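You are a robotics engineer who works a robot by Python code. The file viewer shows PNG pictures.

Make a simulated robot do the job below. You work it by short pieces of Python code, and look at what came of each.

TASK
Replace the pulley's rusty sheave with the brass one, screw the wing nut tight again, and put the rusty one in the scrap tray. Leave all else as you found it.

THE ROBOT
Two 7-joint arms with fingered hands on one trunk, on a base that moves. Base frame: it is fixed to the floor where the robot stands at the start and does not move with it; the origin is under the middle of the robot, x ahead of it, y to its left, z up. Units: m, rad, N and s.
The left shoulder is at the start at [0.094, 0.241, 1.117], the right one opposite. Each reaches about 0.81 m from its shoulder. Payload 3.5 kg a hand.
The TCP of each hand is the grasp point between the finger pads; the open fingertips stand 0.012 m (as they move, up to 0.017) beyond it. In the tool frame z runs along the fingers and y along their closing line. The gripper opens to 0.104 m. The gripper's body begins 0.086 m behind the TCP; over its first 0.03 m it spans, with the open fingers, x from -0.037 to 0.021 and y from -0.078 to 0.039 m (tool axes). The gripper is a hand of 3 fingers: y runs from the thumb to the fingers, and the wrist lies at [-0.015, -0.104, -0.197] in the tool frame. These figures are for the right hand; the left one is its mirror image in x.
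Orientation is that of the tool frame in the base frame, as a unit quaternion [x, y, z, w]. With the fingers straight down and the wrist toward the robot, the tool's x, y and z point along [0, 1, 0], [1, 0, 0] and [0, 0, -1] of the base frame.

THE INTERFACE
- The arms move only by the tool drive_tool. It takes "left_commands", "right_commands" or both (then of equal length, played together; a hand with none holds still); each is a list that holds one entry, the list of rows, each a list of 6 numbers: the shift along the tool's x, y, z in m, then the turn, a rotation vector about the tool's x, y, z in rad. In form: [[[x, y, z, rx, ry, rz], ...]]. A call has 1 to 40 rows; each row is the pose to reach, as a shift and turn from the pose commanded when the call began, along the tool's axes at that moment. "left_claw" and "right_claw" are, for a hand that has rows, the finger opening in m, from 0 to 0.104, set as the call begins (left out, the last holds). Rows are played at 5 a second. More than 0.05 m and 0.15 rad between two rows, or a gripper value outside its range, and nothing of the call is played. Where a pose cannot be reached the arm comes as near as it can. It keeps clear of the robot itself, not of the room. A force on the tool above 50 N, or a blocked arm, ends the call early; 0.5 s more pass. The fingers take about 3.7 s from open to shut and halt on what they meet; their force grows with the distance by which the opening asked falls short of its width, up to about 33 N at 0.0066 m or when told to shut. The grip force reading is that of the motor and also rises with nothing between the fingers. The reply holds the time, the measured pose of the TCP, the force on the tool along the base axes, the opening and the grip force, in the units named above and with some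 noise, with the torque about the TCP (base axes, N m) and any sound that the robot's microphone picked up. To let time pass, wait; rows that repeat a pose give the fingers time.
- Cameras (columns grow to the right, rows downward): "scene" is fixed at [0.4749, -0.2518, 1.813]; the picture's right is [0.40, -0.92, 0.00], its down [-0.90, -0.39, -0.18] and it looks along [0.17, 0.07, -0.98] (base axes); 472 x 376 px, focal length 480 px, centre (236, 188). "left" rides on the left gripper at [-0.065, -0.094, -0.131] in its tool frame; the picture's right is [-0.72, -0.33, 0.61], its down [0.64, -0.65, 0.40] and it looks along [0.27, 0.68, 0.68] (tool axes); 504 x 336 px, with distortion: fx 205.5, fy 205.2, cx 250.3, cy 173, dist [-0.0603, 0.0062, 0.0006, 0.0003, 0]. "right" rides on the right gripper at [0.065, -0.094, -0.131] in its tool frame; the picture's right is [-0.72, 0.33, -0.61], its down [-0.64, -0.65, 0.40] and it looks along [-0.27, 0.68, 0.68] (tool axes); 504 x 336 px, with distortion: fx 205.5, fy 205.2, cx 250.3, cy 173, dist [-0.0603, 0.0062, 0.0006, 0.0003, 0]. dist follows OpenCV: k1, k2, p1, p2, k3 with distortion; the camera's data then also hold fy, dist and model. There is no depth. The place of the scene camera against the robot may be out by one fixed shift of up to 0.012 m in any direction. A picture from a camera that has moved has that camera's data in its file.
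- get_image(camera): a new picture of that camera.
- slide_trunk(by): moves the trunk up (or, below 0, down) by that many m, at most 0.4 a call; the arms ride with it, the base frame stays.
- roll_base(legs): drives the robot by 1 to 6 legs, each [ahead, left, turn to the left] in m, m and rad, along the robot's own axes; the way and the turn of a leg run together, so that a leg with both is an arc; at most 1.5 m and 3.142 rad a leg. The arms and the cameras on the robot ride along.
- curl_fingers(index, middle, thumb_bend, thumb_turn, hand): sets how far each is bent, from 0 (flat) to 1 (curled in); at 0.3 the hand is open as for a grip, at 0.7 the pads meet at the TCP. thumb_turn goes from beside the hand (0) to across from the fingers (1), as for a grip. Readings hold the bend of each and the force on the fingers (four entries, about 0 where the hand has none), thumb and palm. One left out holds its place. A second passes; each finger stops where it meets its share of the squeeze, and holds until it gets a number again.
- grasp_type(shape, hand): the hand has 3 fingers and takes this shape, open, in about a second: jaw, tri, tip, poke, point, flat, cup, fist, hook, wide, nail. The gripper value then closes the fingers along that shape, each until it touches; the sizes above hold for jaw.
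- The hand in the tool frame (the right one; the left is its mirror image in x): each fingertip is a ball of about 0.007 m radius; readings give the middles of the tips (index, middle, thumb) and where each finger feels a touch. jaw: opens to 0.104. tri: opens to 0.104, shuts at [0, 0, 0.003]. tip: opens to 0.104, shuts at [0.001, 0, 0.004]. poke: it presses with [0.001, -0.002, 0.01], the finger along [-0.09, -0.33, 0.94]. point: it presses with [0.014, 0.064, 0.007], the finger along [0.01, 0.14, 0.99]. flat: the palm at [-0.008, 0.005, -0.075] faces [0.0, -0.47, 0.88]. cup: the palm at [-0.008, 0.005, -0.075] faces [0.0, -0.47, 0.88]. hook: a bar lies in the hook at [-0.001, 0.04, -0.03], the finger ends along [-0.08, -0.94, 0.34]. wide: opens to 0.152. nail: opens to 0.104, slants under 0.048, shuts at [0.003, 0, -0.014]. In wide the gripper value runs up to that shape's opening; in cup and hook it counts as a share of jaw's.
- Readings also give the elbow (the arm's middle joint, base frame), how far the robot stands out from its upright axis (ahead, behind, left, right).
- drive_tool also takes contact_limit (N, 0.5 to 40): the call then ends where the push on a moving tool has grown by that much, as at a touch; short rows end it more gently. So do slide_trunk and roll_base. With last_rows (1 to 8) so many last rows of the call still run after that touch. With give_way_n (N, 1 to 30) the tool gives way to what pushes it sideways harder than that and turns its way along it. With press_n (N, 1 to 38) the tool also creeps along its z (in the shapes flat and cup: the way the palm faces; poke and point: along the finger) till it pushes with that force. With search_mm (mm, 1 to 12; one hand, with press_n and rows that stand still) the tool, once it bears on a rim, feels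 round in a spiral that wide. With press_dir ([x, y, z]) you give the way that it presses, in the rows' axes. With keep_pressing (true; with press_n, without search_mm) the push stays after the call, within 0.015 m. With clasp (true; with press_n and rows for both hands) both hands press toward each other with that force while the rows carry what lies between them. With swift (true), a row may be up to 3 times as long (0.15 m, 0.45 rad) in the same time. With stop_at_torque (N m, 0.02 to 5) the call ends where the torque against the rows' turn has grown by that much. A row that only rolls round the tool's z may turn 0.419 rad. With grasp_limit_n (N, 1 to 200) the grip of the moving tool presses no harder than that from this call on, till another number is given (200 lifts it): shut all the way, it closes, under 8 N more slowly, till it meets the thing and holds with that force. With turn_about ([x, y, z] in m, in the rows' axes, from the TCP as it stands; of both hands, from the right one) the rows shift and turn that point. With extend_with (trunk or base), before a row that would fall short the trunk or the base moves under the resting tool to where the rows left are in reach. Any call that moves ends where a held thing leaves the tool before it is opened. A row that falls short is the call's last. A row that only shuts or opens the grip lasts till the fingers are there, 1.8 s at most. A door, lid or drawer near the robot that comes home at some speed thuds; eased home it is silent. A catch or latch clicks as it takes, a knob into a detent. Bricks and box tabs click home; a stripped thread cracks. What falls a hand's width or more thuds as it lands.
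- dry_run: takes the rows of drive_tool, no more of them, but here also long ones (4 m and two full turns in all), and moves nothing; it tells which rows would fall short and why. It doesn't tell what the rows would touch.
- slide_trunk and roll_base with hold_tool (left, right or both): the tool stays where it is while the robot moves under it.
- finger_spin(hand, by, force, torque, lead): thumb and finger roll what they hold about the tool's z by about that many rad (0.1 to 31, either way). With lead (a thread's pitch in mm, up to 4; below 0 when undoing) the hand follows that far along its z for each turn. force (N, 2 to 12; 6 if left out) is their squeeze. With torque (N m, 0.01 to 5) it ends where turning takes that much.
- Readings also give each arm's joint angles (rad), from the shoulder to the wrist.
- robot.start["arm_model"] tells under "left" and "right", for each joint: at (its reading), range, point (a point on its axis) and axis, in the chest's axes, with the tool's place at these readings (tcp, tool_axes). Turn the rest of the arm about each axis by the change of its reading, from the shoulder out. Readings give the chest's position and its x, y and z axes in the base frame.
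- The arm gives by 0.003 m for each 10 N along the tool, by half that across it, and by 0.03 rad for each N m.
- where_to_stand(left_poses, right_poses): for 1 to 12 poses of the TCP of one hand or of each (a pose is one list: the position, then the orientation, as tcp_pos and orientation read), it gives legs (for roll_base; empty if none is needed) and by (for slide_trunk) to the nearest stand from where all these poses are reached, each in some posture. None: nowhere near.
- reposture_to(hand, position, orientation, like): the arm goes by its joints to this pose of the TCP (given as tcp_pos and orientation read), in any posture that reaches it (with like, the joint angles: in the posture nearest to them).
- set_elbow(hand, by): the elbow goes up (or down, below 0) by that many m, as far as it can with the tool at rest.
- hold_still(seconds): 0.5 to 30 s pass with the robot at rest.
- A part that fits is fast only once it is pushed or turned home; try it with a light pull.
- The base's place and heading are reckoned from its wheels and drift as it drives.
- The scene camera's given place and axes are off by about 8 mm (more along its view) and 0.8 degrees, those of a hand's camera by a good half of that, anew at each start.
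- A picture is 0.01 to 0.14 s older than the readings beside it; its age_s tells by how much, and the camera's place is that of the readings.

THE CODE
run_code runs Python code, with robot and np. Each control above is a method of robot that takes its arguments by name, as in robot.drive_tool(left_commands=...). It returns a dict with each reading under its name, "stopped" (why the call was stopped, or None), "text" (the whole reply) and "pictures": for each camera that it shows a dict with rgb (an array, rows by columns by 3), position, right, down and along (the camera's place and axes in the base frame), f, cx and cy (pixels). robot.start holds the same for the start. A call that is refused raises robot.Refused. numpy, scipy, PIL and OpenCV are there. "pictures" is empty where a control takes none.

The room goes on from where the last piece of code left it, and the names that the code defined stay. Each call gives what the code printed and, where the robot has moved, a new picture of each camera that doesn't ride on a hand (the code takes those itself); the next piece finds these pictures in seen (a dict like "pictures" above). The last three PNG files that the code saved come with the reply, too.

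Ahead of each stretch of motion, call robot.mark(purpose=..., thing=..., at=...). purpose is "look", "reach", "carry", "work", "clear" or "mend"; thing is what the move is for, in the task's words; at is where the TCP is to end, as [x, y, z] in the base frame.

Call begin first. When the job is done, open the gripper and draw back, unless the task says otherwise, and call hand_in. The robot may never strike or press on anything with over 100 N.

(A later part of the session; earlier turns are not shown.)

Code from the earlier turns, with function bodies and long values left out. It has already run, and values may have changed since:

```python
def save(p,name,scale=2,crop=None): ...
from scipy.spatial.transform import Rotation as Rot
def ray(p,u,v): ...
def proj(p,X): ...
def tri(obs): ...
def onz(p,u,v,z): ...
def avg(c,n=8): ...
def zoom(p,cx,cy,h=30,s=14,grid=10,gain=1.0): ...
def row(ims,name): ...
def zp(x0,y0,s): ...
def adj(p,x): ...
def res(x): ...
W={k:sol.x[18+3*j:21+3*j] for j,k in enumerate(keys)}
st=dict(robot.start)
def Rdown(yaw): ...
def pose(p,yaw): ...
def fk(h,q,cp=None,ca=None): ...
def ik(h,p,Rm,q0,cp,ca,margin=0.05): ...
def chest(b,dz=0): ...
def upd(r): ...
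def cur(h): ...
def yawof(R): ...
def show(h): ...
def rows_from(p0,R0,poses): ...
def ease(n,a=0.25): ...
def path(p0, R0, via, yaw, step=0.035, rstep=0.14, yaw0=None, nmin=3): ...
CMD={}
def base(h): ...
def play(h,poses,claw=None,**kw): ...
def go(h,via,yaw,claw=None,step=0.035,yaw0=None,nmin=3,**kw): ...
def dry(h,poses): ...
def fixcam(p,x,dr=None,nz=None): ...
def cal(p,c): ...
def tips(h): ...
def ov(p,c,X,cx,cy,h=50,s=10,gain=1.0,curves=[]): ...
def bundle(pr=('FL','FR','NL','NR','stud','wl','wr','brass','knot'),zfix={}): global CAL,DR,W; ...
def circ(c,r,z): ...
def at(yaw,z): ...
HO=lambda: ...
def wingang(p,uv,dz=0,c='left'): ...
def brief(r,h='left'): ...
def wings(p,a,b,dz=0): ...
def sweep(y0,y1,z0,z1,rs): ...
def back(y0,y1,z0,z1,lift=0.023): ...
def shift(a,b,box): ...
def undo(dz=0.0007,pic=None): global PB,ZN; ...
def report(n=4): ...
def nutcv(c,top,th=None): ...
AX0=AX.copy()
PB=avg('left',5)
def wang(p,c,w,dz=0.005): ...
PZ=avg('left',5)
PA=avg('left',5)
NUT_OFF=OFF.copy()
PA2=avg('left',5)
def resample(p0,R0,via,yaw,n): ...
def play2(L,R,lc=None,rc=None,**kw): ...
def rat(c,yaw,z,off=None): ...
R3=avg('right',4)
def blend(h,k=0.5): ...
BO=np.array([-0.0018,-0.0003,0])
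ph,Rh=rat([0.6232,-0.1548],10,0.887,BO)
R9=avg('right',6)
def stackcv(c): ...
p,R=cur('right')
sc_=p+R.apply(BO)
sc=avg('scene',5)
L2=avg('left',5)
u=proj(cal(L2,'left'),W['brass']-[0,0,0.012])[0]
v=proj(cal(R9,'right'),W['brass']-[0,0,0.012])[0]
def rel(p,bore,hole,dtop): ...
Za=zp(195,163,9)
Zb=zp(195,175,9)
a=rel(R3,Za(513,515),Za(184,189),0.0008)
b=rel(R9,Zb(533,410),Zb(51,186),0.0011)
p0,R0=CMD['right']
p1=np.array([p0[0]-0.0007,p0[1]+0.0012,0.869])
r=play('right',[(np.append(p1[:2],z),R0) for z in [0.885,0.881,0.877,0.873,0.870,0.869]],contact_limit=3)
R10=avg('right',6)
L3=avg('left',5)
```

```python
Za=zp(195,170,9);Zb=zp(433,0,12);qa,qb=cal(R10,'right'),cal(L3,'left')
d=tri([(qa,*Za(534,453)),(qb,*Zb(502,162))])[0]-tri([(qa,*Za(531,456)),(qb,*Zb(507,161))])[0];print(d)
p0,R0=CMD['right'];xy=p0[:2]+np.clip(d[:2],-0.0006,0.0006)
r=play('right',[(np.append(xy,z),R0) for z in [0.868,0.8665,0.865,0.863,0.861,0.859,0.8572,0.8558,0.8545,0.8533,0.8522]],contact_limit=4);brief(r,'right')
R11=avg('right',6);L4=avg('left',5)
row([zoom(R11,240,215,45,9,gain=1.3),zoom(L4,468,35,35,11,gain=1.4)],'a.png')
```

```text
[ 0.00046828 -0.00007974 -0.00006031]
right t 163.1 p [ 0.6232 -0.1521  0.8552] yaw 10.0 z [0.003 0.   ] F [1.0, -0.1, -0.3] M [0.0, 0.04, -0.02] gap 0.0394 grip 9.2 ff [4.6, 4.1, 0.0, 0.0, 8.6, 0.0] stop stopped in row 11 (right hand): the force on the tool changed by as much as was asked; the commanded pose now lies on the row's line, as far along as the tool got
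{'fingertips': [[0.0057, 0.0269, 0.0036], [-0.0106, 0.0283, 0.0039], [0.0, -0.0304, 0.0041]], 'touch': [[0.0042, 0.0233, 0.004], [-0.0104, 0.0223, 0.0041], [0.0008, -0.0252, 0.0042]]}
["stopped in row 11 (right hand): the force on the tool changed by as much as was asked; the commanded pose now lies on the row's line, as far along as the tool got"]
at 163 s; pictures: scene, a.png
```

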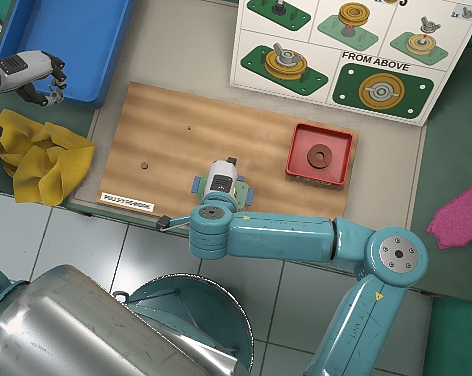

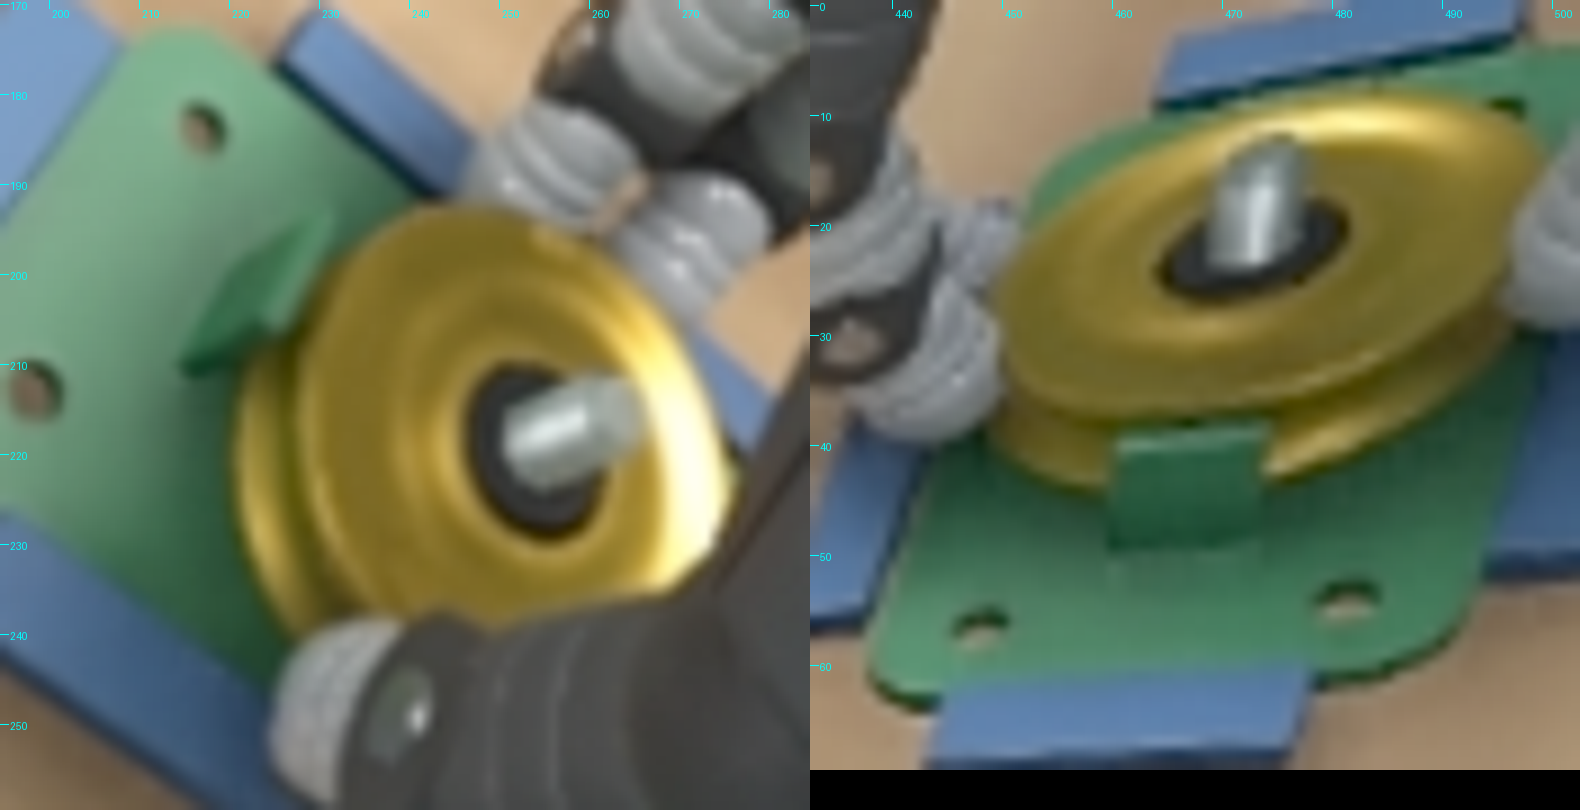

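```python
def fakecam(h,p,R):
    s=1 if h=='right' else -1;q=dict(R11 if h=='right' else L4)
    q['position']=p+R.apply([0.065*s,-0.094,-0.131]);q['right']=R.apply([-0.72,0.33*s,-0.61*s]);q['down']=R.apply([-0.64*s,-0.65,0.40]);q['along']=R.apply([-0.27*s,0.68,0.68]);return q
rest=np.array([0.665,-0.44,0.92]);ry=68
print(proj(fakecam('right',rest,Rdown(ry)),[W['stud'],W['stud']+[0,0,0.03]]))
robot.mark(purpose='clear',thing='brass sheave',at=[float(v) for v in rest])
p0=np.append(xy,0.8552);R0=Rdown(10);CMD['right']=(p0,R0)
r=play('right',[(p0,R0)],claw=0.058)
OFF=NUT_OFF.copy();AX=AX0.copy()
pl,Rl=at(46,0.893)
n=20
RP=resample(p0,R0,[p0+[0,0,0.05],p0+[0.005,-0.03,0.085],rest+[0,0.03,0.02],rest],ry,16);RP+=[RP[-1]]*4
LP=[CMD['left']]*2+resample(*CMD['left'],[pl+[0,0.01,0.07],pl],46,18)
print(min(np.linalg.norm(fakecam('right',*a)['position']-fakecam('left',*b)['position']) for a,b in zip(RP,LP)))
d=robot.dry_run(left_commands=[rows_from(*base('left'),LP)],right_commands=[rows_from(*base('right'),RP)])['text'];print(d)
if d.startswith('every'):
    robot.mark(purpose='carry',thing='wing nut',at=[float(pl[0]),float(pl[1]),0.875])
    r=play2(LP,RP);brief(r)
    L5=avg('left',6);R12=avg('right',6)
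    u=proj(cal(R12,'right'),W['stud'])[0]
    row([zoom(PA2,278,208,30,13,gain=1.4),zoom(L5,278,208,30,13,gain=1.4)],'a.png')
    ov(R12,'right',[W['stud']+[0,0,k*0.005] for k in range(6)],u[0],u[1],30,14,1.2).save('b.png')
```

```text
[[217.55051224  52.89667068]
 [227.19107975  38.17175412]]
right t 164.2 p [ 0.6231 -0.1522  0.8552] yaw 10.0 z [0.003 0.   ] F [-0.4, 0.4, 0.7] M [0.03, 0.01, 0.02] gap 0.059 grip 0.1 ff [0.0, 0.1, 0.0, 0.0, 0.1, 0.0] stop None
0.24381979006463073
every row is in reach
left fingertips at the last pose, as now bent (base frame): [[0.635, -0.144, 0.888], [0.625, -0.129, 0.888], [0.618, -0.166, 0.888]]
right fingertips at the last pose, as now bent (base frame): [[0.672, -0.404, 0.916], [0.689, -0.411, 0.916], [0.65, -0.474, 0.916]]
left t 168.7 p [ 0.6187 -0.1493  0.8918] yaw 46.2 z [ 0.002 -0.001] F [0.0, -0.5, -0.6] M [0.03, 0.0, 0.01] gap 0.0121 grip 2.4 ff [3.4, 0.0, 0.1, 0.0, 3.4, 0.1] stop None
right t 168.7 p [ 0.6628 -0.4406  0.9181] yaw 67.9 z [ 0.008 -0.002] F [0.2, -0.4, 0.8] M [0.02, 0.0, 0.02] gap 0.0574 grip 0.1 ff [0.1, 0.1, 0.0, 0.0, 0.0, 0.0] stop None
{'fingertips': [[-0.0068, 0.0145, 0.0045], [0.011, 0.018, 0.004], [-0.01, -0.013, 0.0038]], 'touch': [[-0.0074, 0.0089, 0.0038], None, [-0.0092, -0.0076, 0.0036]]}
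[]
origin 187 26 14
at 169 s; pictures: scene, a.png, b.png
```

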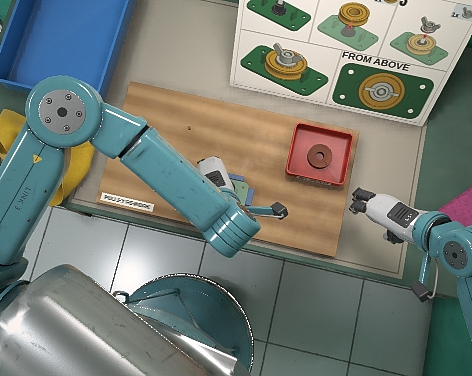

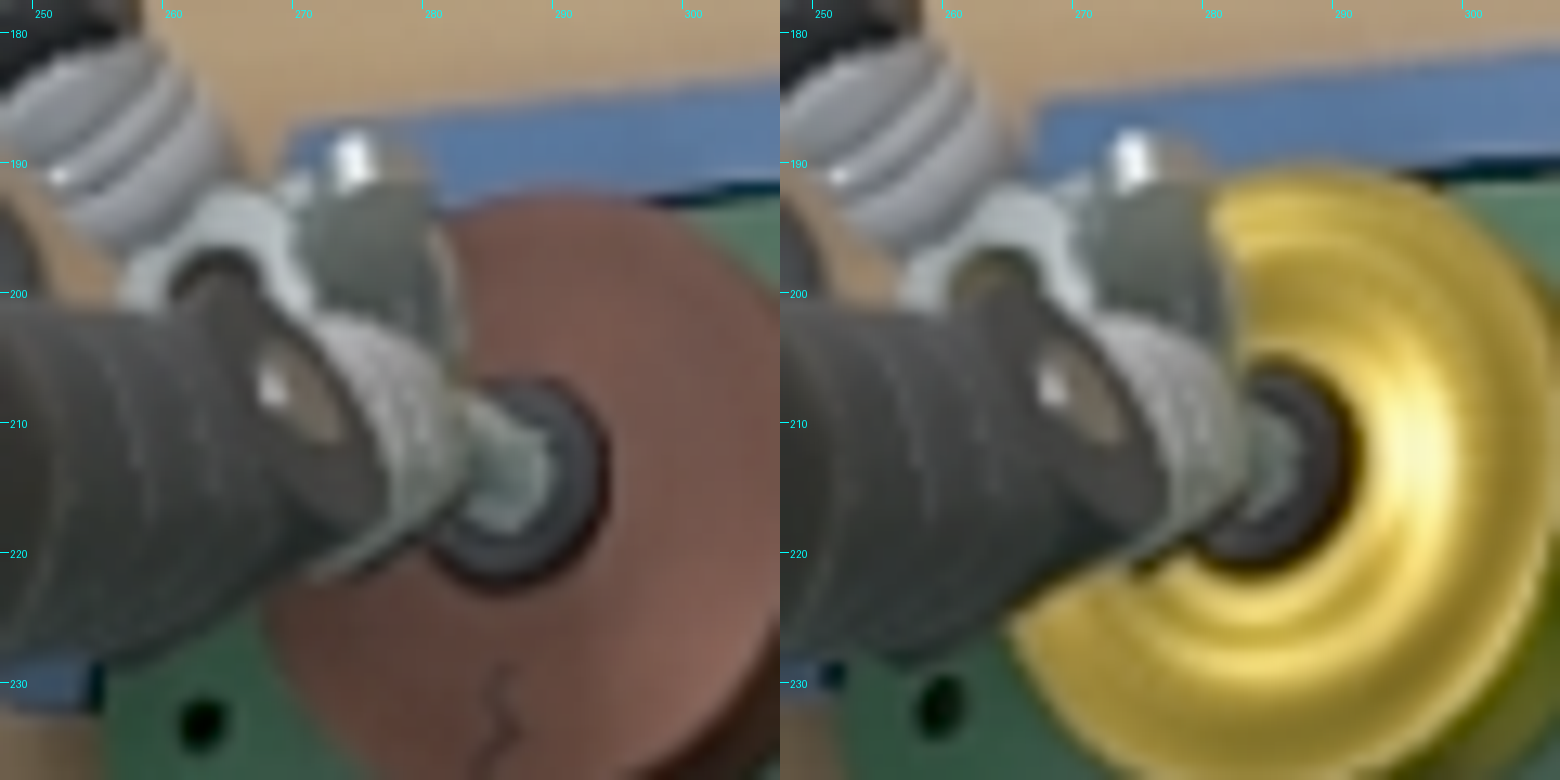

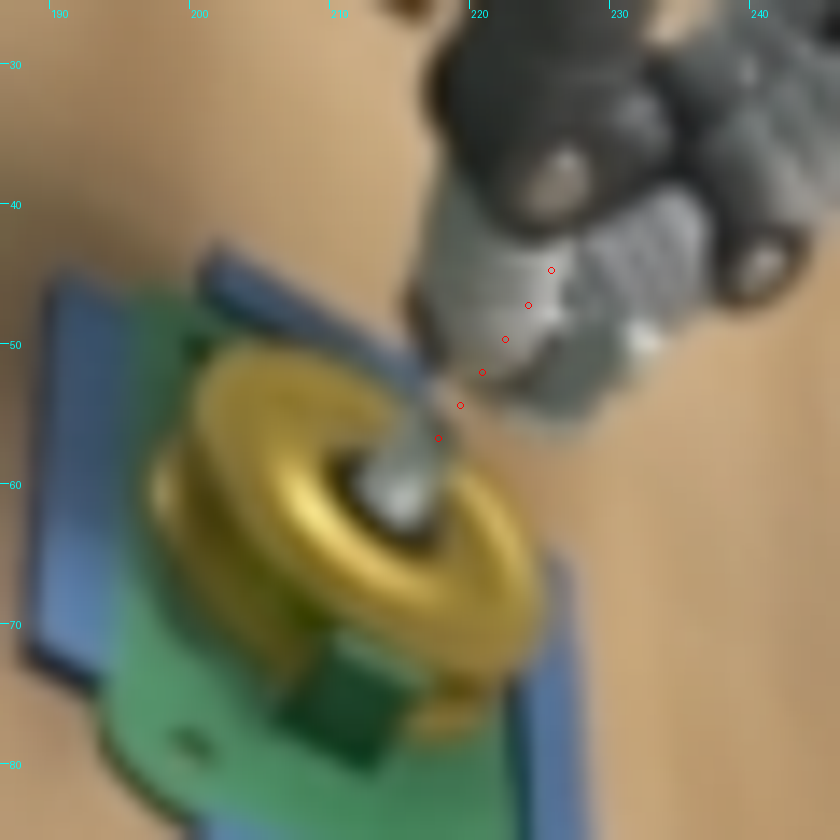

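```python
Z=zp(242,175,13);ring0=np.array([263.9,201.3])
for n,p,dz in [('PZ',PZ,0),('PA',PA,0.004),('PA2',PA2,0.0248),('L5',L5,0.0178)]:
    s=shift(PZ,p,(258,192,271,199));q=cal(p,'left')
    # find the plate holes as dark/brown blobs near their predicted place
    ztcp=p['position'][2]-0.131;e=ztcp-(0.8748+dz)
    out=[]
    for k in['NL','FR','NR']:
        u=proj(q,W[k])[0]
        for it in range(3):
            x0,y0=int(round(u[0]))-5,int(round(u[1]))-5
            a=p['rgb'][y0:y0+11,x0:x0+11].astype(float);g=a[...,1]-a[...,0]
            w=np.clip(np.percentile(g,70)*0.7-g,0,None);yy,xx=np.mgrid[y0:y0+11,x0:x0+11];w*=((xx-u[0])**2+(yy-u[1])**2<(3 if k=='NL' else 5)**2)
            u=np.array([(w*xx).sum(),(w*yy).sum()])/w.sum()
        out.append((onz(q,*u,W[k][2]+e)-W[k])[:2])
    N=onz(q,*(ring0+s),0.874+dz+e)[:2]-W['stud'][:2]
    print(n,s,'nut-plate mm',((N-np.array(out))*1000).round(1).tolist())
```

```text
PZ [-0. -0.] nut-plate mm [[-1.8, -1.1], [0.1, -0.3], [-0.9, 0.1]]
PA [0.31 0.17] nut-plate mm [[-1.1, -1.5], [0.2, -0.8], [-0.7, -0.5]]
PA2 [ 0.13 -0.17] nut-plate mm [[0.8, -0.3], [0.3, -0.5], [-0.5, -0.1]]
L5 [ 0.16 -0.21] nut-plate mm [[0.4, -0.1], [1.7, 0.8], [0.9, 0.6]]
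at 169 s; pictures: none, as the robot has not moved
```

```python
from scipy.ndimage import map_coordinates, gaussian_filter
def fitcirc(p,c,c0,r,z,arc,sgn=1,ch=None,rng=0.003):
    q=cal(p,c);I=gaussian_filter(np.log(p['rgb'].astype(float)[...,0 if ch is None else ch]+10),0.4);a=np.radians(np.linspace(*arc,40));U=np.stack([np.cos(a),np.sin(a),0*a],1)
    best=None
    for dx in np.arange(-rng,rng,0.0001):
        for dy in np.arange(-rng,rng,0.0001):
            C=np.array([c0[0]+dx,c0[1]+dy,z]);o=proj(q,C+U*(r+0.0005));i=proj(q,C+U*(r-0.0005))
            s=sgn*(map_coordinates(I,o.T[::-1],order=1)-map_coordinates(I,i.T[::-1],order=1)).mean()
            if best is None or s>best[0]:best=(s,C)
    return best
for n,p,dz in [('PA2',PA2,0.0248),('L5',L5,0.0178)]:
    s=shift(PZ,p,(258,192,271,199));q=cal(p,'left');e=p['position'][2]-0.131-(0.8748+dz)
    b=fitcirc(p,'left',W['stud'],0.0087,0.8557+e,(-200,0))
    N=onz(q,*(ring0+s),0.874+dz+e);print(n,b,((N-b[1])*1000).round(1))
for p in [PZ,PA,PA2,L5]:print(shift(PZ,p,(271,186,279,196)),shift(PZ,p,(260,195,268,200)))
row([zoom(p,270,200,16,12,gain=1.4) for p in (PZ,PA,PA2,L5)],'a.png')
```

```text
PA2 (np.float64(0.531014261557716), array([ 0.62426171, -0.15468081,  0.8543    ])) [ 0.8 -0.7 43.1]
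L5 (np.float64(0.8022496987354701), array([ 0.62496171, -0.15528081,  0.8563    ])) [ 1.2  0.2 36.1]
[0. 0.] [ 0. -0.]
[ 0.49 -0.06] [0.17 0.25]
[-0.1  -0.46] [ 0.07 -0.11]
[-0.1  -0.58] [ 0.14 -0.14]
at 169 s; pictures: a.png
```

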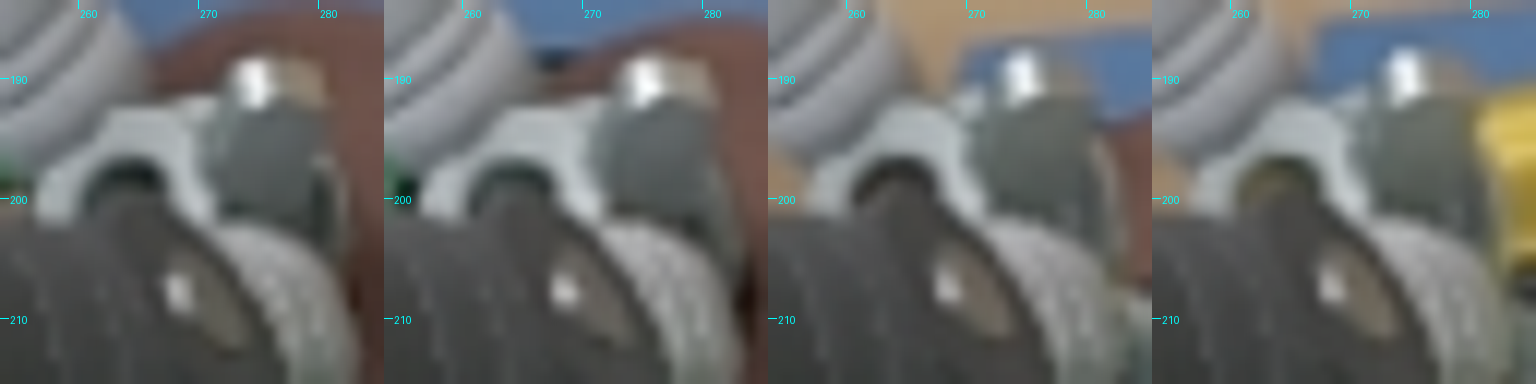

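```python
AX=AX0+[-0.0011,-0.0008,0]
r=play('left',[at(46,z) for z in [0.891,0.888,0.8855,0.8838,0.8825,0.8812,0.880]],contact_limit=3);brief(r)
L6=avg('left',5);R13=avg('right',5)
s=shift(L5,L6,(271,187,278,196));print(s,shift(L5,L6,(260,195,268,200)))
row([zoom(L6,278,208,30,13,gain=1.4),zoom(R13,217,56,30,13,gain=1.2)],'a.png')
```

```text
left t 170.6 p [ 0.6185 -0.1485  0.8801] yaw 46.1 z [-0.001 -0.004] F [-0.7, -1.1, 0.1] M [0.0, 0.0, 0.0] gap 0.0121 grip 2.9 ff [3.2, 0.0, 0.1, 0.1, 3.9, 0.0] stop None
{'fingertips': [[-0.0068, 0.0145, 0.0045], [0.011, 0.018, 0.004], [-0.01, -0.013, 0.0038]], 'touch': [[-0.0067, 0.0086, 0.0033], None, [-0.0096, -0.0065, 0.0033]]}
[]
[ 0.18 -0.8 ] [0.13 0.02]
at 171 s; pictures: scene, a.png
```

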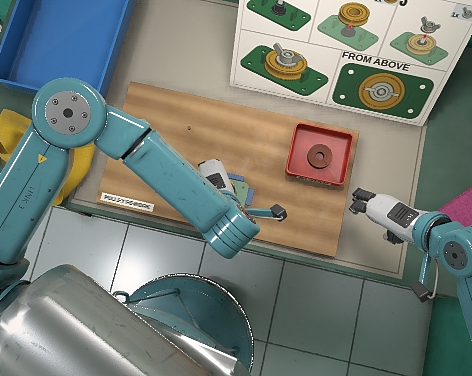

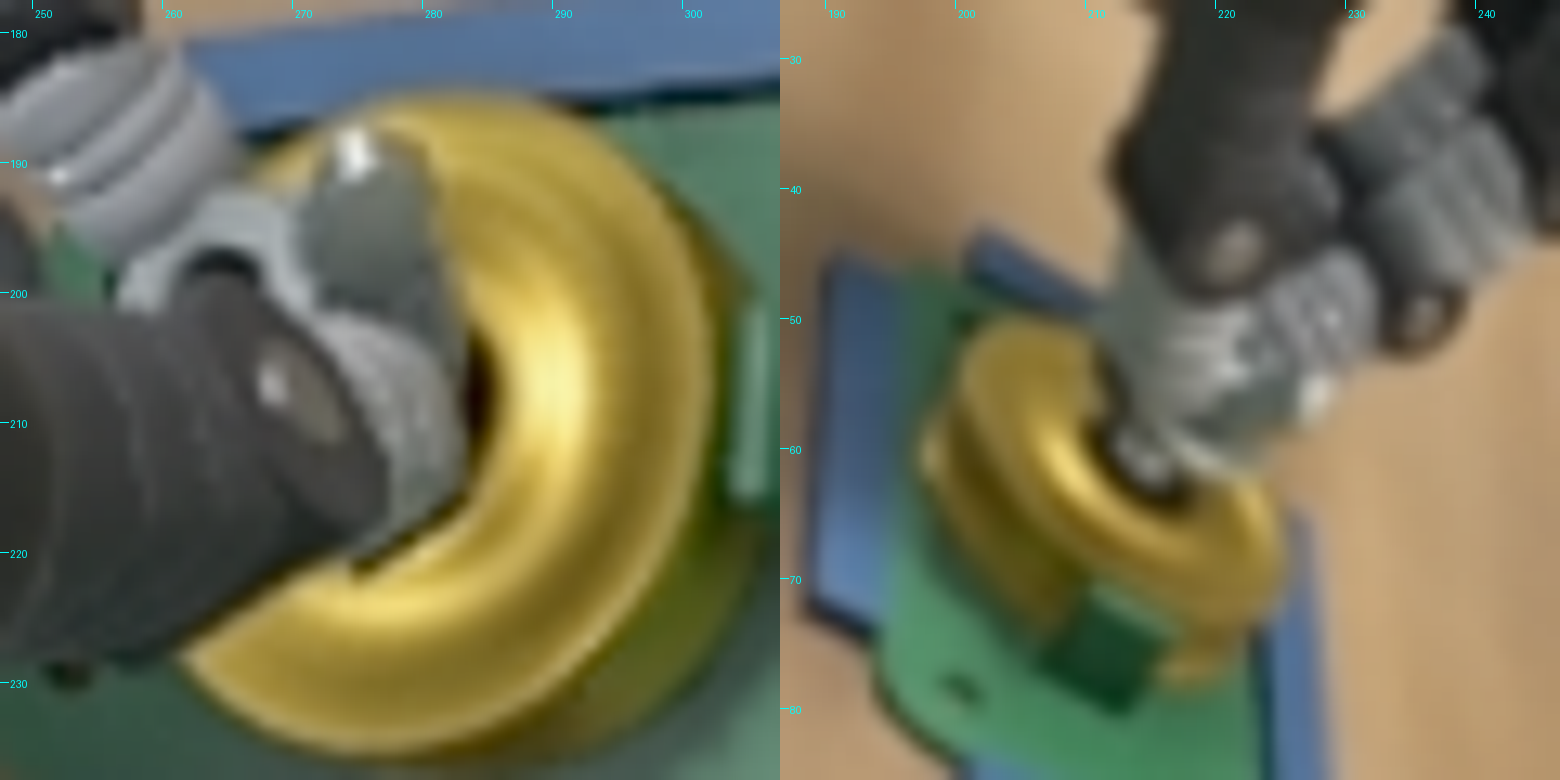

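```python
p0,R0=CMD['left'];OFF=np.array([-0.008,0.0006,0]);AX=(p0+R0.apply(OFF))*[1,1,0]+[0.0003,-0.0002,0];print(AX)
r=play('left',[at(46,z) for z in [0.8787,0.8772,0.876,0.875,0.8742]],contact_limit=3);brief(r)
L7=avg('left',4)
if cur('left')[0][2]<0.877:
    robot.mark(purpose='work',thing='wing nut',at=[float(v) for v in at(0,0.874)[0]])
    if CMD['left'] is None:CMD['left']=at(46,cur('left')[0][2])
    r=play('left',[at(y,0.874) for y in [43,37,29,21,13,5,0]]);brief(r)
L8=avg('left',5);R14=avg('right',5)
row([zoom(L7,275,205,26,10,gain=1.4),zoom(L8,275,205,26,10,gain=1.4),zoom(R14,215,58,26,10,gain=1.2)],'a.png')
ov(L8,'left',HO(),278,210,45,9,1.4,nutcv(W['stud'],0.874)).save('b.png')
```

```text
[ 0.62498346 -0.15590338  0.        ]
left t 171.9 p [ 0.6189 -0.149   0.8753] yaw 46.1 z [-0.001 -0.004] F [-1.7, -0.5, 1.7] M [-0.01, -0.02, -0.05] gap 0.0121 grip 3.7 ff [3.1, 0.0, 0.0, 0.0, 4.4, 0.1] stop None
{'fingertips': [[-0.0068, 0.0128, 0.0033], [0.011, 0.018, 0.004], [-0.01, -0.013, 0.0038]], 'touch': [[-0.0066, 0.0083, 0.0047], None, [-0.008, -0.007, 0.0041]]}
[]
left t 173.8 p [ 0.6234 -0.1483  0.8746] yaw -0.4 z [ 0.004 -0.001] F [-1.8, -2.3, 2.0] M [-0.04, -0.01, 0.03] gap 0.0109 grip 4.4 ff [2.8, 0.1, 0.0, 0.0, 5.9, 0.1] stop None
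{'fingertips': [[-0.0056, 0.0129, 0.0036], [0.011, 0.018, 0.004], [-0.0125, -0.0123, 0.0027]], 'touch': [[-0.0068, 0.0065, 0.0037], None, [-0.0091, -0.0081, 0.0031]]}
[]
origin 233 165 9
at 174 s; pictures: scene, a.png, b.png
```

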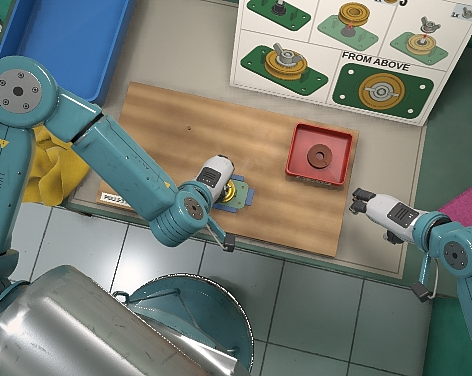

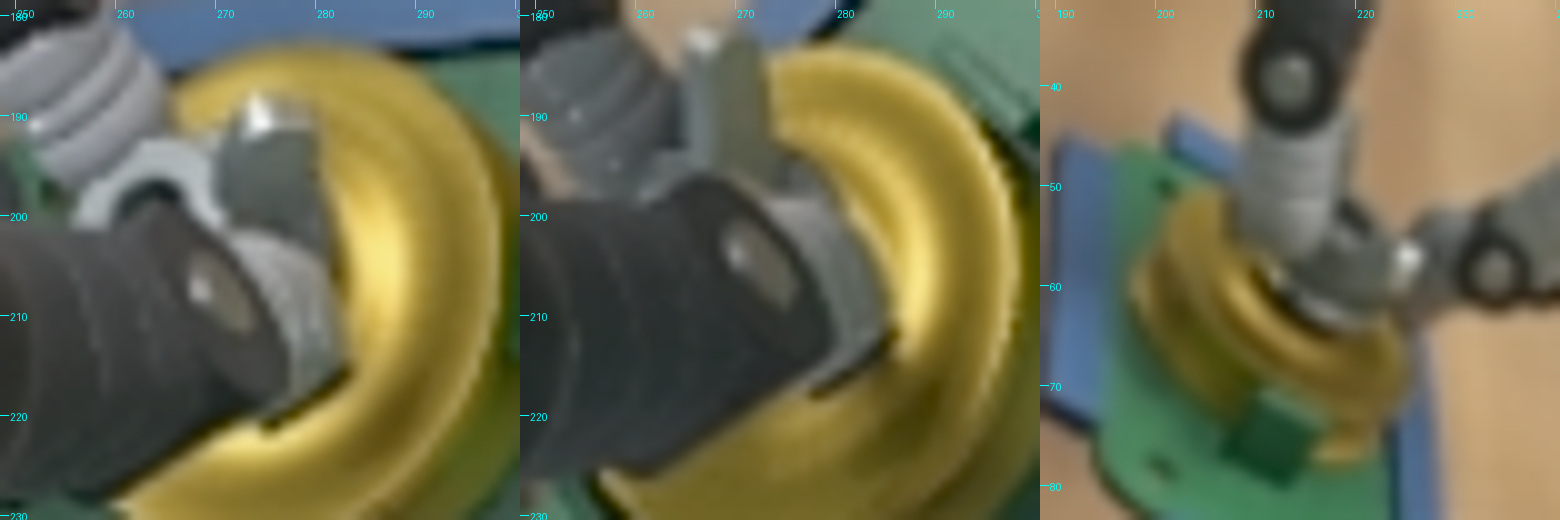

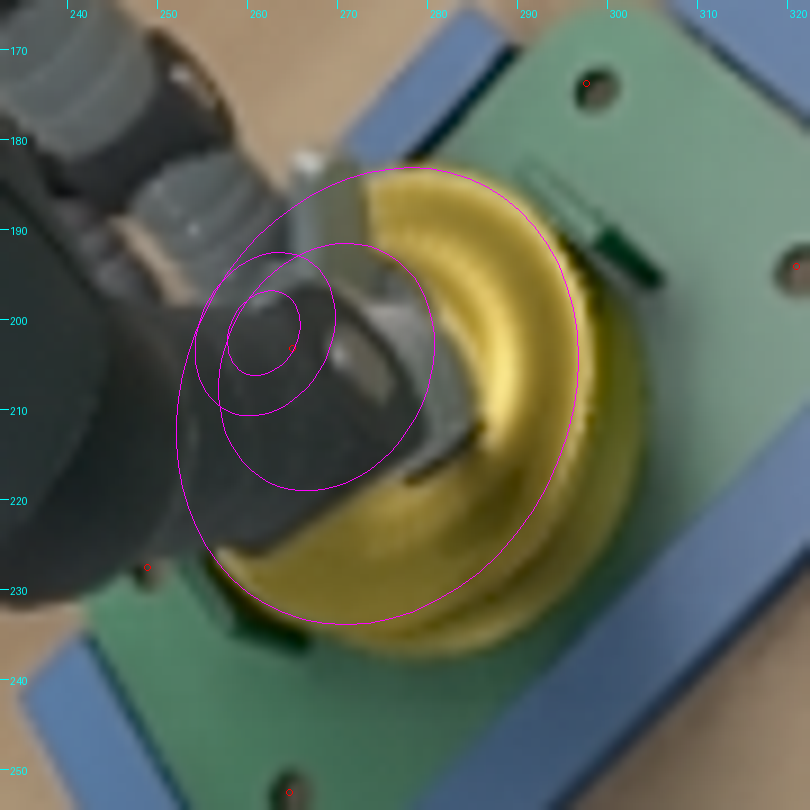

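```python
print(wingang(L8,zp(233,165,9)(306,162),0.005))
AX=np.array([0.6245,-0.1556,0]);pz=[]
for y,o in [(-1,-0.0075),(-5,-0.006),(-11,-0.0045),(-19,-0.003)]:
    OFF=np.array([o,0,0]);pz.append(at(y,0.8745))
robot.mark(purpose='work',thing='wing nut',at=[float(v) for v in at(-160,0.8742)[0]])
pz+=[at(y,0.8744) for y in list(np.linspace(-19,-146,11)[1:])+[-155,-160]]
r=play('left',pz,claw=0.018,grasp_limit_n=15);brief(r)
ZN=0.8744;on=[avg('left',5)];onR=[avg('right',4)]
row([ov(on[-1],'left',HO(),278,210,45,9,1.4,nutcv(W['stud'],0.8735)),zoom(onR[-1],215,58,26,14,gain=1.2)],'a.png')
```

```text
(np.float64(-64.6), np.float64(0.0162))
left t 177.4 p [ 0.6251 -0.1576  0.8746] yaw -160.0 z [ 0.    -0.003] F [-1.7, -1.5, -0.2] M [0.01, 0.05, 0.05] gap 0.0167 grip 0.0 ff [1.8, 0.0, 0.1, 0.0, 0.9, 0.0] stop None
{'fingertips': [[-0.0063, 0.0162, 0.0049], [0.0116, 0.0159, 0.004], [-0.0018, -0.0167, 0.0028]], 'touch': [[-0.0111, 0.0127, 0.0041], None, [0.0026, -0.013, 0.0027]]}
[]
origin 233 165 9
at 177 s; pictures: scene, a.png
```

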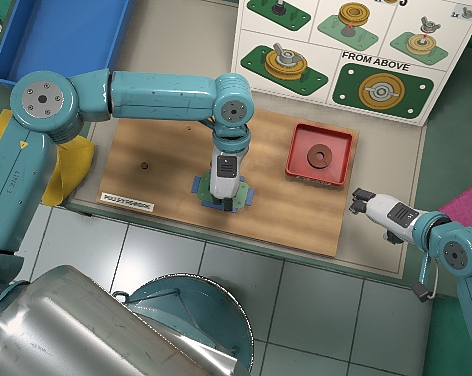

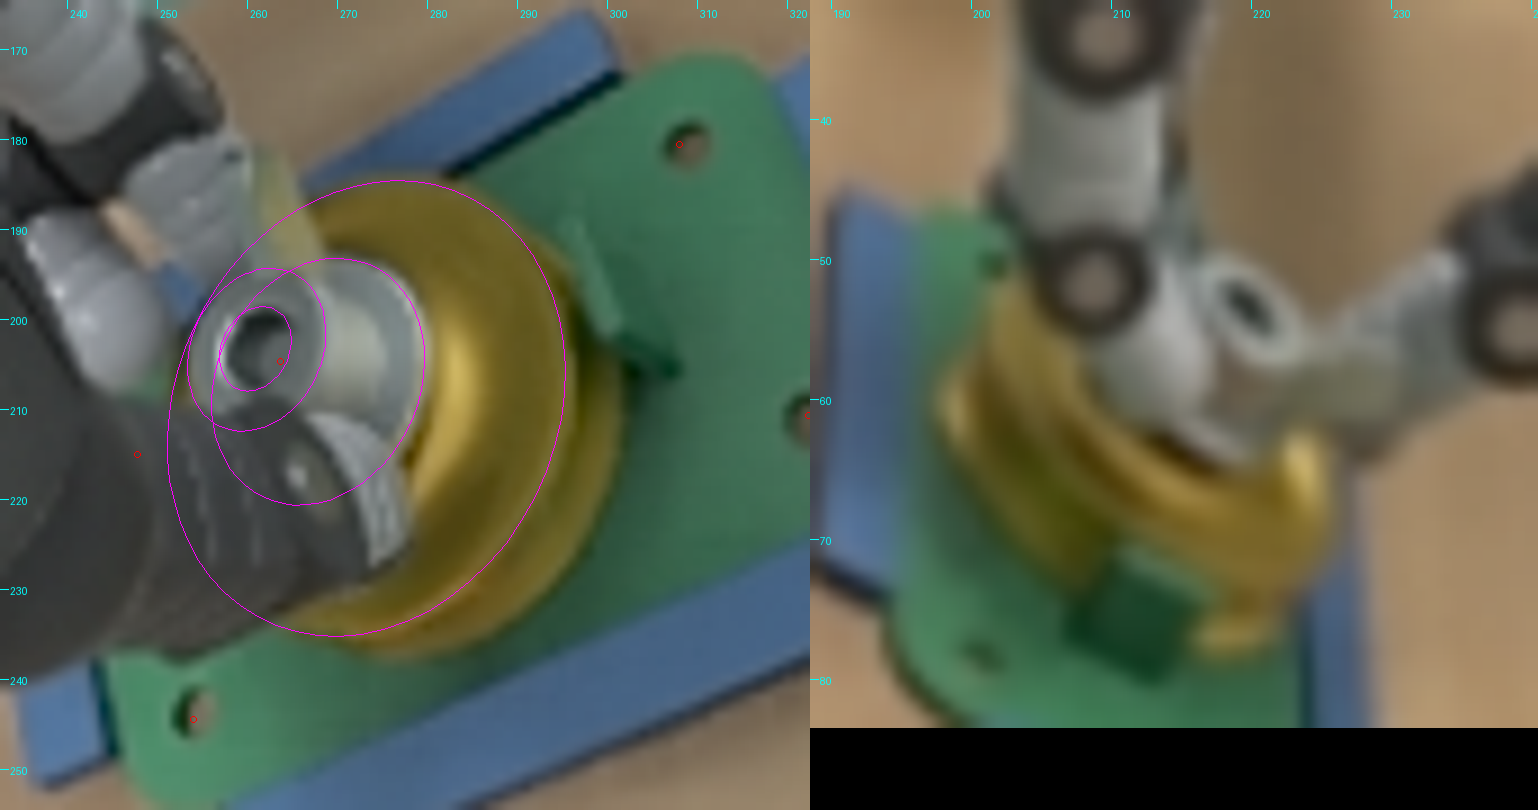

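```python
def screw(dz=0.0006,**kw):
    global ZN,PB
    robot.mark(purpose='work',thing='wing nut',at=[float(v) for v in at(-160,ZN-dz)[0]])
    first=[at(-158.5,ZN)] if st['left_grip_force']>1 else []
    r=play('left',first+back(-160,40,ZN,ZN),claw=0.021)
    if r['stopped'] or max(r['left_finger forces'])>2: brief(r);return None
    r=play('left',sweep(40,-160,ZN,ZN-dz,0.30),claw=0.017,**kw);ZN-=dz
    brief(r);on.append(avg('left',5));onR.append(avg('right',4));return r
def fine(r): return r is not None and not r['stopped'] and max(r['left_finger forces'])<7 and abs(r['left_moment'][2])<0.12
for i in range(3):
    r=screw()
    if not fine(r):break
row([ov(on[-1],'left',HO(),278,210,45,9,1.4,nutcv(W['stud'],ZN-0.001)),zoom(onR[-1],215,58,26,14,gain=1.2)],'a.png')
```

```text
left t 181.0 p [ 0.6229 -0.1524  0.8733] yaw 40.2 z [-0.002  0.001] F [-0.2, -0.2, -0.1] M [0.02, -0.01, 0.01] gap 0.0192 grip 0.0 ff [0.1, 0.1, 0.1, 0.1, 0.0, 0.0] stop None
left t 185.3 p [ 0.6262 -0.1575  0.8738] yaw -160.0 z [ 0. -0.] F [0.3, 1.0, 0.7] M [0.03, -0.02, 0.04] gap 0.0158 grip 0.0 ff [1.3, 0.1, 0.0, 0.0, 1.5, 0.0] stop None
{'fingertips': [[-0.006, 0.0159, 0.0036], [0.0108, 0.0156, 0.004], [-0.0001, -0.0154, 0.0031]], 'touch': [[-0.0103, 0.0117, 0.0041], None, [0.0044, -0.0105, 0.0028]]}
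[]
left t 189.3 p [ 0.6222 -0.1538  0.8734] yaw 40.2 z [-0.001 -0.002] F [-0.3, -0.8, -0.8] M [0.03, -0.01, -0.01] gap 0.0225 grip 0.0 ff [0.0, 0.0, 0.0, 0.1, 0.0, 0.0] stop None
left t 193.1 p [ 0.6262 -0.1564  0.8729] yaw -160.2 z [ 0.003 -0.002] F [-0.2, -0.9, -0.2] M [-0.02, 0.07, 0.03] gap 0.0152 grip 0.8 ff [1.3, 0.0, 0.1, 0.1, 0.4, 0.0] stop None
{'fingertips': [[-0.0064, 0.0162, 0.0035], [0.0112, 0.014, 0.0031], [0.0006, -0.0176, 0.0035]], 'touch': [[-0.0104, 0.0116, 0.0038], None, [0.0063, -0.0117, 0.0027]]}
[]
left t 197.0 p [ 0.623  -0.1527  0.8727] yaw 39.9 z [0.001 0.002] F [-0.3, -0.7, 0.0] M [0.03, -0.02, -0.01] gap 0.0201 grip 0.1 ff [0.0, 0.1, 0.0, 0.1, 0.0, 0.0] stop None
left t 199.9 p [ 0.6272 -0.1546  0.8727] yaw -83.3 z [0. 0.] F [-0.4, 0.3, 0.7] M [-0.02, 0.01, 0.06] gap 0.0169 grip 0.1 ff [1.0, 0.0, 0.1, 0.0, 1.6, 0.0] stop stopped in row 9 (left hand): the held thing left the tool; the commanded pose is now the measured one
{'fingertips': [[-0.0056, 0.0161, 0.0036], [0.011, 0.0164, 0.0042], [-0.001, -0.0171, 0.003]], 'touch': [[-0.0099, 0.013, 0.0041], None, [0.0058, -0.0131, 0.0031]]}
['stopped in row 9 (left hand): the held thing left the tool; the commanded pose is now the measured one']
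origin 233 165 9
at 200 s; pictures: scene, a.png
```

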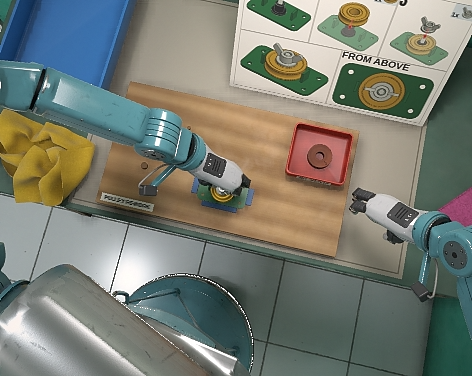

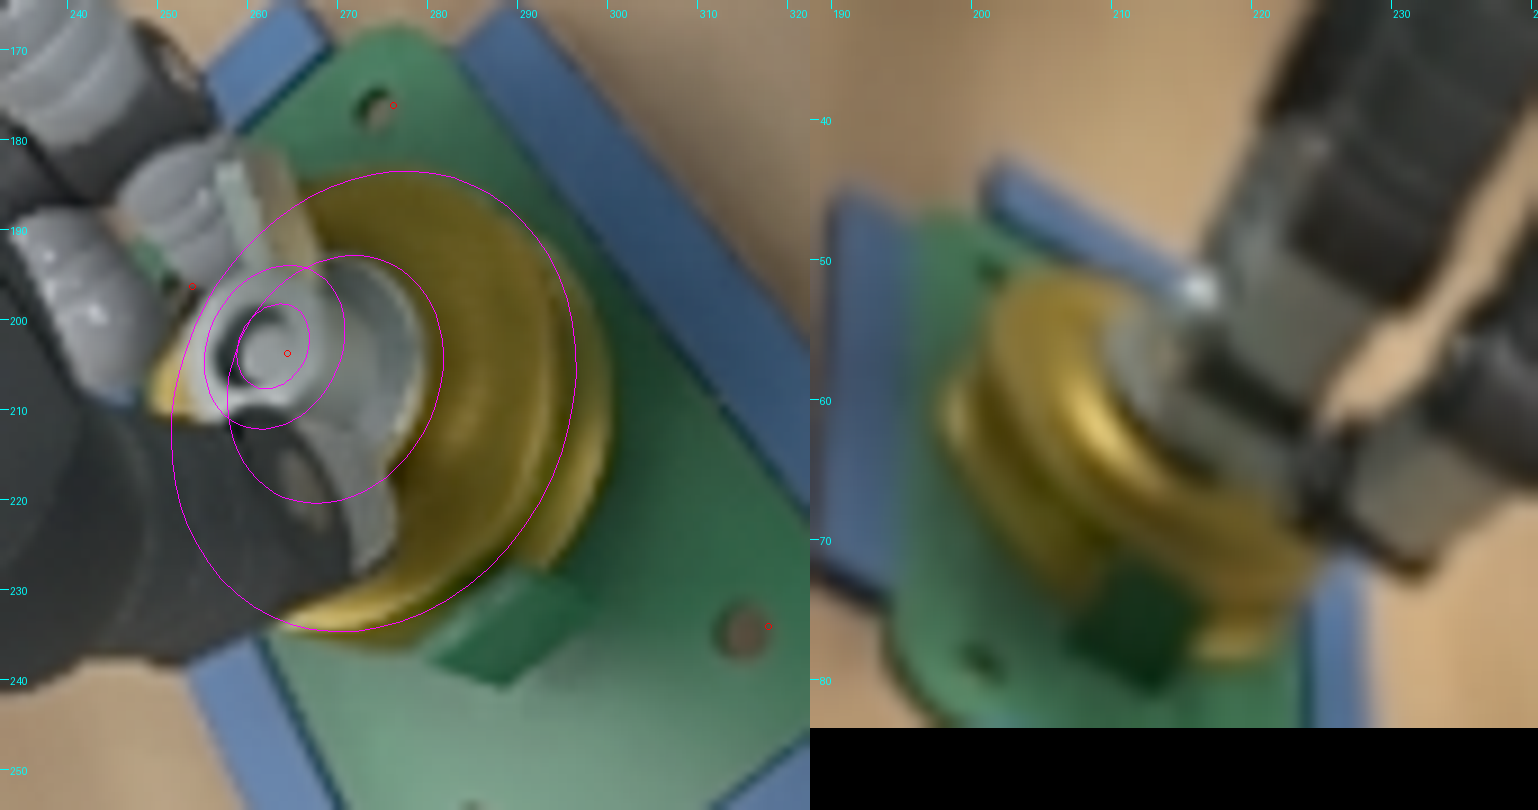

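```python
def finish(**kw):
    for k in range(3):
        y=yawof(cur('left')[1])
        if st['stopped'] and 'left the tool' in st['stopped']:
            CMD['left']=(cur('left')[0],Rdown(y))
            if y<-156: st['stopped']=None;break
            r=play('left',sweep(y,-160,ZN+0.0002,ZN,0.30),**kw)
        else:break
    return dict(st)
r=finish();turned=675
for i in range(3):
    r=screw()
    if r is not None and r['stopped']:r=finish()
    if not fine(r):break
    turned+=180
on.append(avg('left',5));onR.append(avg('right',4));print(turned,ZN)
row([ov(on[-1],'left',HO(),278,210,45,9,1.4,nutcv(W['stud'],ZN-0.001)),zoom(onR[-1],215,58,26,14,gain=1.2)],'a.png')
```

```text
left t 201.5 p [ 0.6265 -0.1594  0.8727] yaw -160.0 z [-0.006 -0.005] F [0.4, 1.3, -0.6] M [0.01, 0.04, 0.04] gap 0.0168 grip 0.1 ff [0.3, 0.1, 0.0, 0.1, 2.0, 0.0] stop None
left t 205.8 p [ 0.6238 -0.1533  0.8733] yaw 40.0 z [0.001 0.002] F [0.5, -0.1, 0.5] M [-0.01, 0.0, 0.01] gap 0.0202 grip 0.1 ff [0.1, 0.0, 0.0, 0.1, 0.1, 0.0] stop None
left t 209.8 p [ 0.6258 -0.1585  0.8708] yaw -159.9 z [ 0. -0.] F [0.3, -0.3, 1.4] M [0.01, -0.02, 0.03] gap 0.0176 grip 2.1 ff [1.5, 0.0, 0.1, 0.0, 1.8, 0.1] stop None
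{'fingertips': [[-0.0058, 0.0148, 0.0023], [0.0109, 0.0158, 0.0035], [-0.0018, -0.0144, 0.0026]], 'touch': [[-0.0098, 0.0112, 0.0029], None, [0.0029, -0.0114, 0.0027]]}
[]
left t 213.7 p [ 0.6247 -0.1522  0.873 ] yaw 39.9 z [-0.002  0.001] F [-0.8, -0.6, -0.2] M [0.01, 0.01, 0.01] gap 0.0199 grip 0.0 ff [0.0, 0.0, 0.1, 0.0, 0.0, 0.1] stop None
left t 217.9 p [ 0.626  -0.1583  0.8718] yaw -160.2 z [-0.003 -0.   ] F [1.2, 2.1, 0.1] M [0.04, -0.03, 0.01] gap 0.0158 grip 0.0 ff [0.1, 0.0, 0.0, 0.0, 2.7, 0.0] stop None
{'fingertips': [[-0.0054, 0.0147, 0.0038], [0.0109, 0.0161, 0.0035], [0.0002, -0.0156, 0.0036]], 'touch': [None, None, [0.0036, -0.0115, 0.0025]]}
[]
left t 221.9 p [ 0.6232 -0.1536  0.8715] yaw 40.0 z [0.001 0.002] F [-0.1, 0.2, 0.8] M [0.01, 0.0, -0.01] gap 0.0201 grip 0.1 ff [0.1, 0.0, 0.1, 0.1, 0.0, 0.1] stop None
left t 224.7 p [ 0.6277 -0.1554  0.8714] yaw -84.8 z [ 0.002 -0.002] F [-0.6, -0.8, 0.3] M [0.02, 0.0, 0.04] gap 0.0169 grip 0.2 ff [1.0, 0.0, 0.0, 0.1, 1.6, 0.1] stop stopped in row 10 (left hand): the held thing left the tool; the commanded pose is now the measured one
{'fingertips': [[-0.0066, 0.0156, 0.0044], [0.011, 0.0149, 0.0038], [-0.0013, -0.0159, 0.0032]], 'touch': [[-0.0099, 0.0129, 0.0041], None, [0.0029, -0.012, 0.0037]]}
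['stopped in row 10 (left hand): the held thing left the tool; the commanded pose is now the measured one']
left t 226.4 p [ 0.6265 -0.1572  0.8698] yaw -160.0 z [ 0.002 -0.001] F [-1.1, 0.5, 0.0] M [-0.02, 0.0, 0.01] gap 0.0175 grip 0.1 ff [1.1, 0.0, 0.0, 0.0, 1.6, 0.0] stop None
1215 0.8707999999999997
origin 233 165 9
at 226 s; pictures: scene, a.png
```

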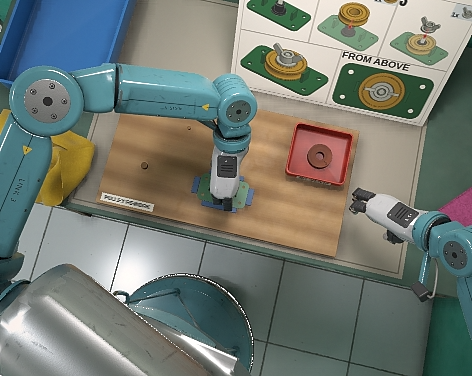

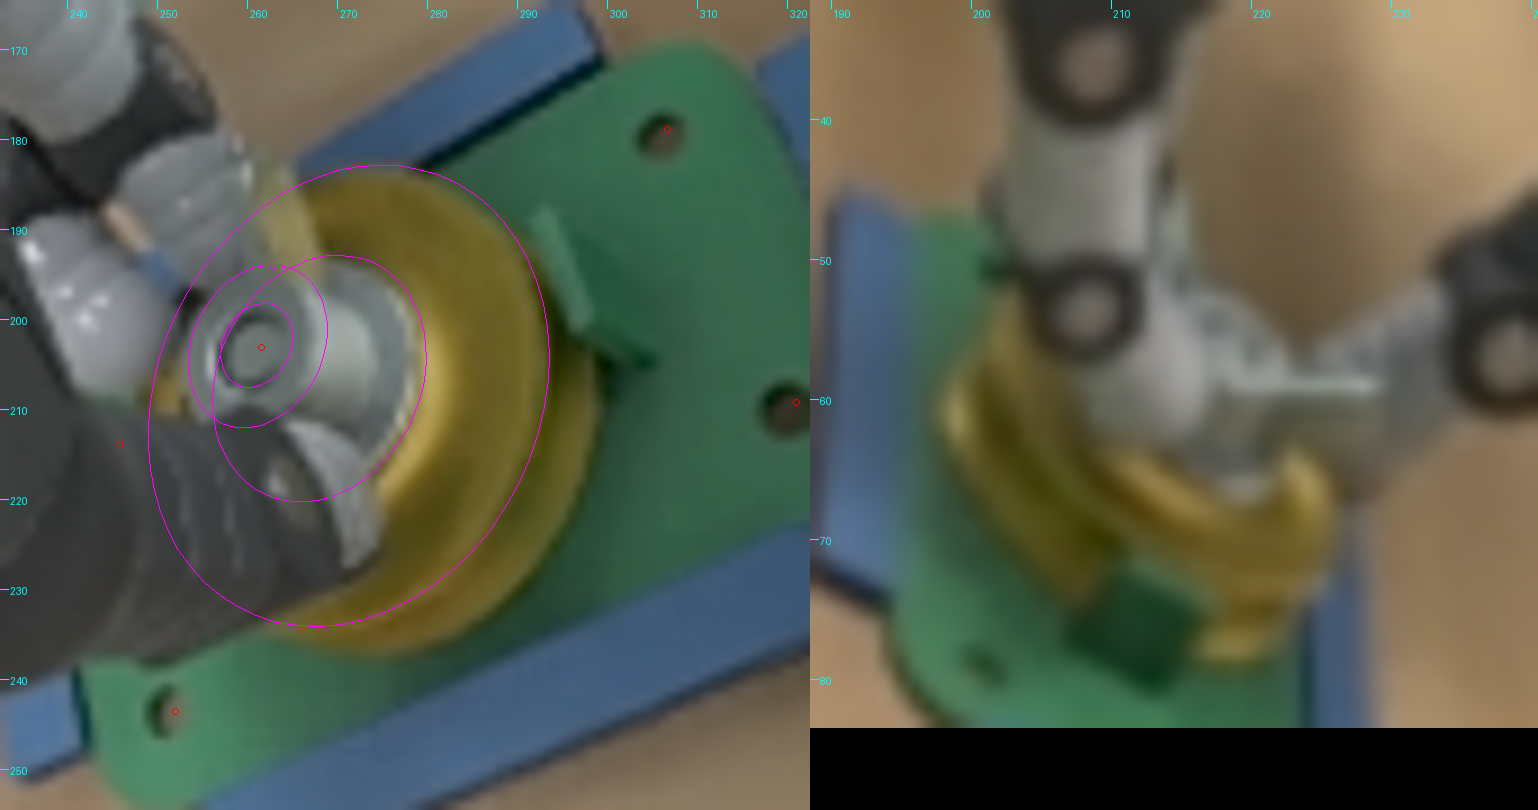

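```python
blend('left',0.5);CMD['left']=(CMD['left'][0],Rdown(-160))
robot.mark(purpose='work',thing='wing nut',at=[float(v) for v in at(-160,0.8703)[0]])
r=play('left',back(-160,40,ZN,0.8705),claw=0.021)
if max(r['left_finger forces'])<1:
    ys=[35,22,5,-12,-29,-46,-62,-77,-91,-104,-115,-125,-134,-142,-150,-157,-164,-170,-175,-178]
    r=play('left',[at(y,0.8703) for y in ys],claw=0.016,stop_at_torque=0.13);brief(r)
on.append(avg('left',5));onR.append(avg('right',4))
row([ov(on[-1],'left',HO(),278,210,45,9,1.4,nutcv(W['stud'],0.8692)),zoom(onR[-1],215,58,26,14,gain=1.2)],'a.png')
```

```text
left t 230.3 p [ 0.6223 -0.1538  0.8715] yaw 39.8 z [-0.001 -0.002] F [0.3, 0.5, 1.1] M [0.01, -0.02, 0.0] gap 0.0214 grip 0.1 ff [0.0, 0.1, 0.1, 0.0, 0.0, 0.0] stop None
left t 235.5 p [ 0.625  -0.1579  0.8699] yaw -177.9 z [-0.001 -0.001] F [1.6, 0.3, -0.2] M [-0.01, 0.0, 0.1] gap 0.0162 grip 5.6 ff [2.7, 0.0, 0.0, 0.1, 4.1, 0.0] stop None
{'fingertips': [[-0.0053, 0.0138, 0.0036], [0.0118, 0.0139, 0.0037], [-0.0022, -0.0148, 0.0032]], 'touch': [[-0.0096, 0.0107, 0.004], None, [0.0019, -0.0105, 0.0036]]}
[]
origin 233 165 9
at 235 s; pictures: scene, a.png
```

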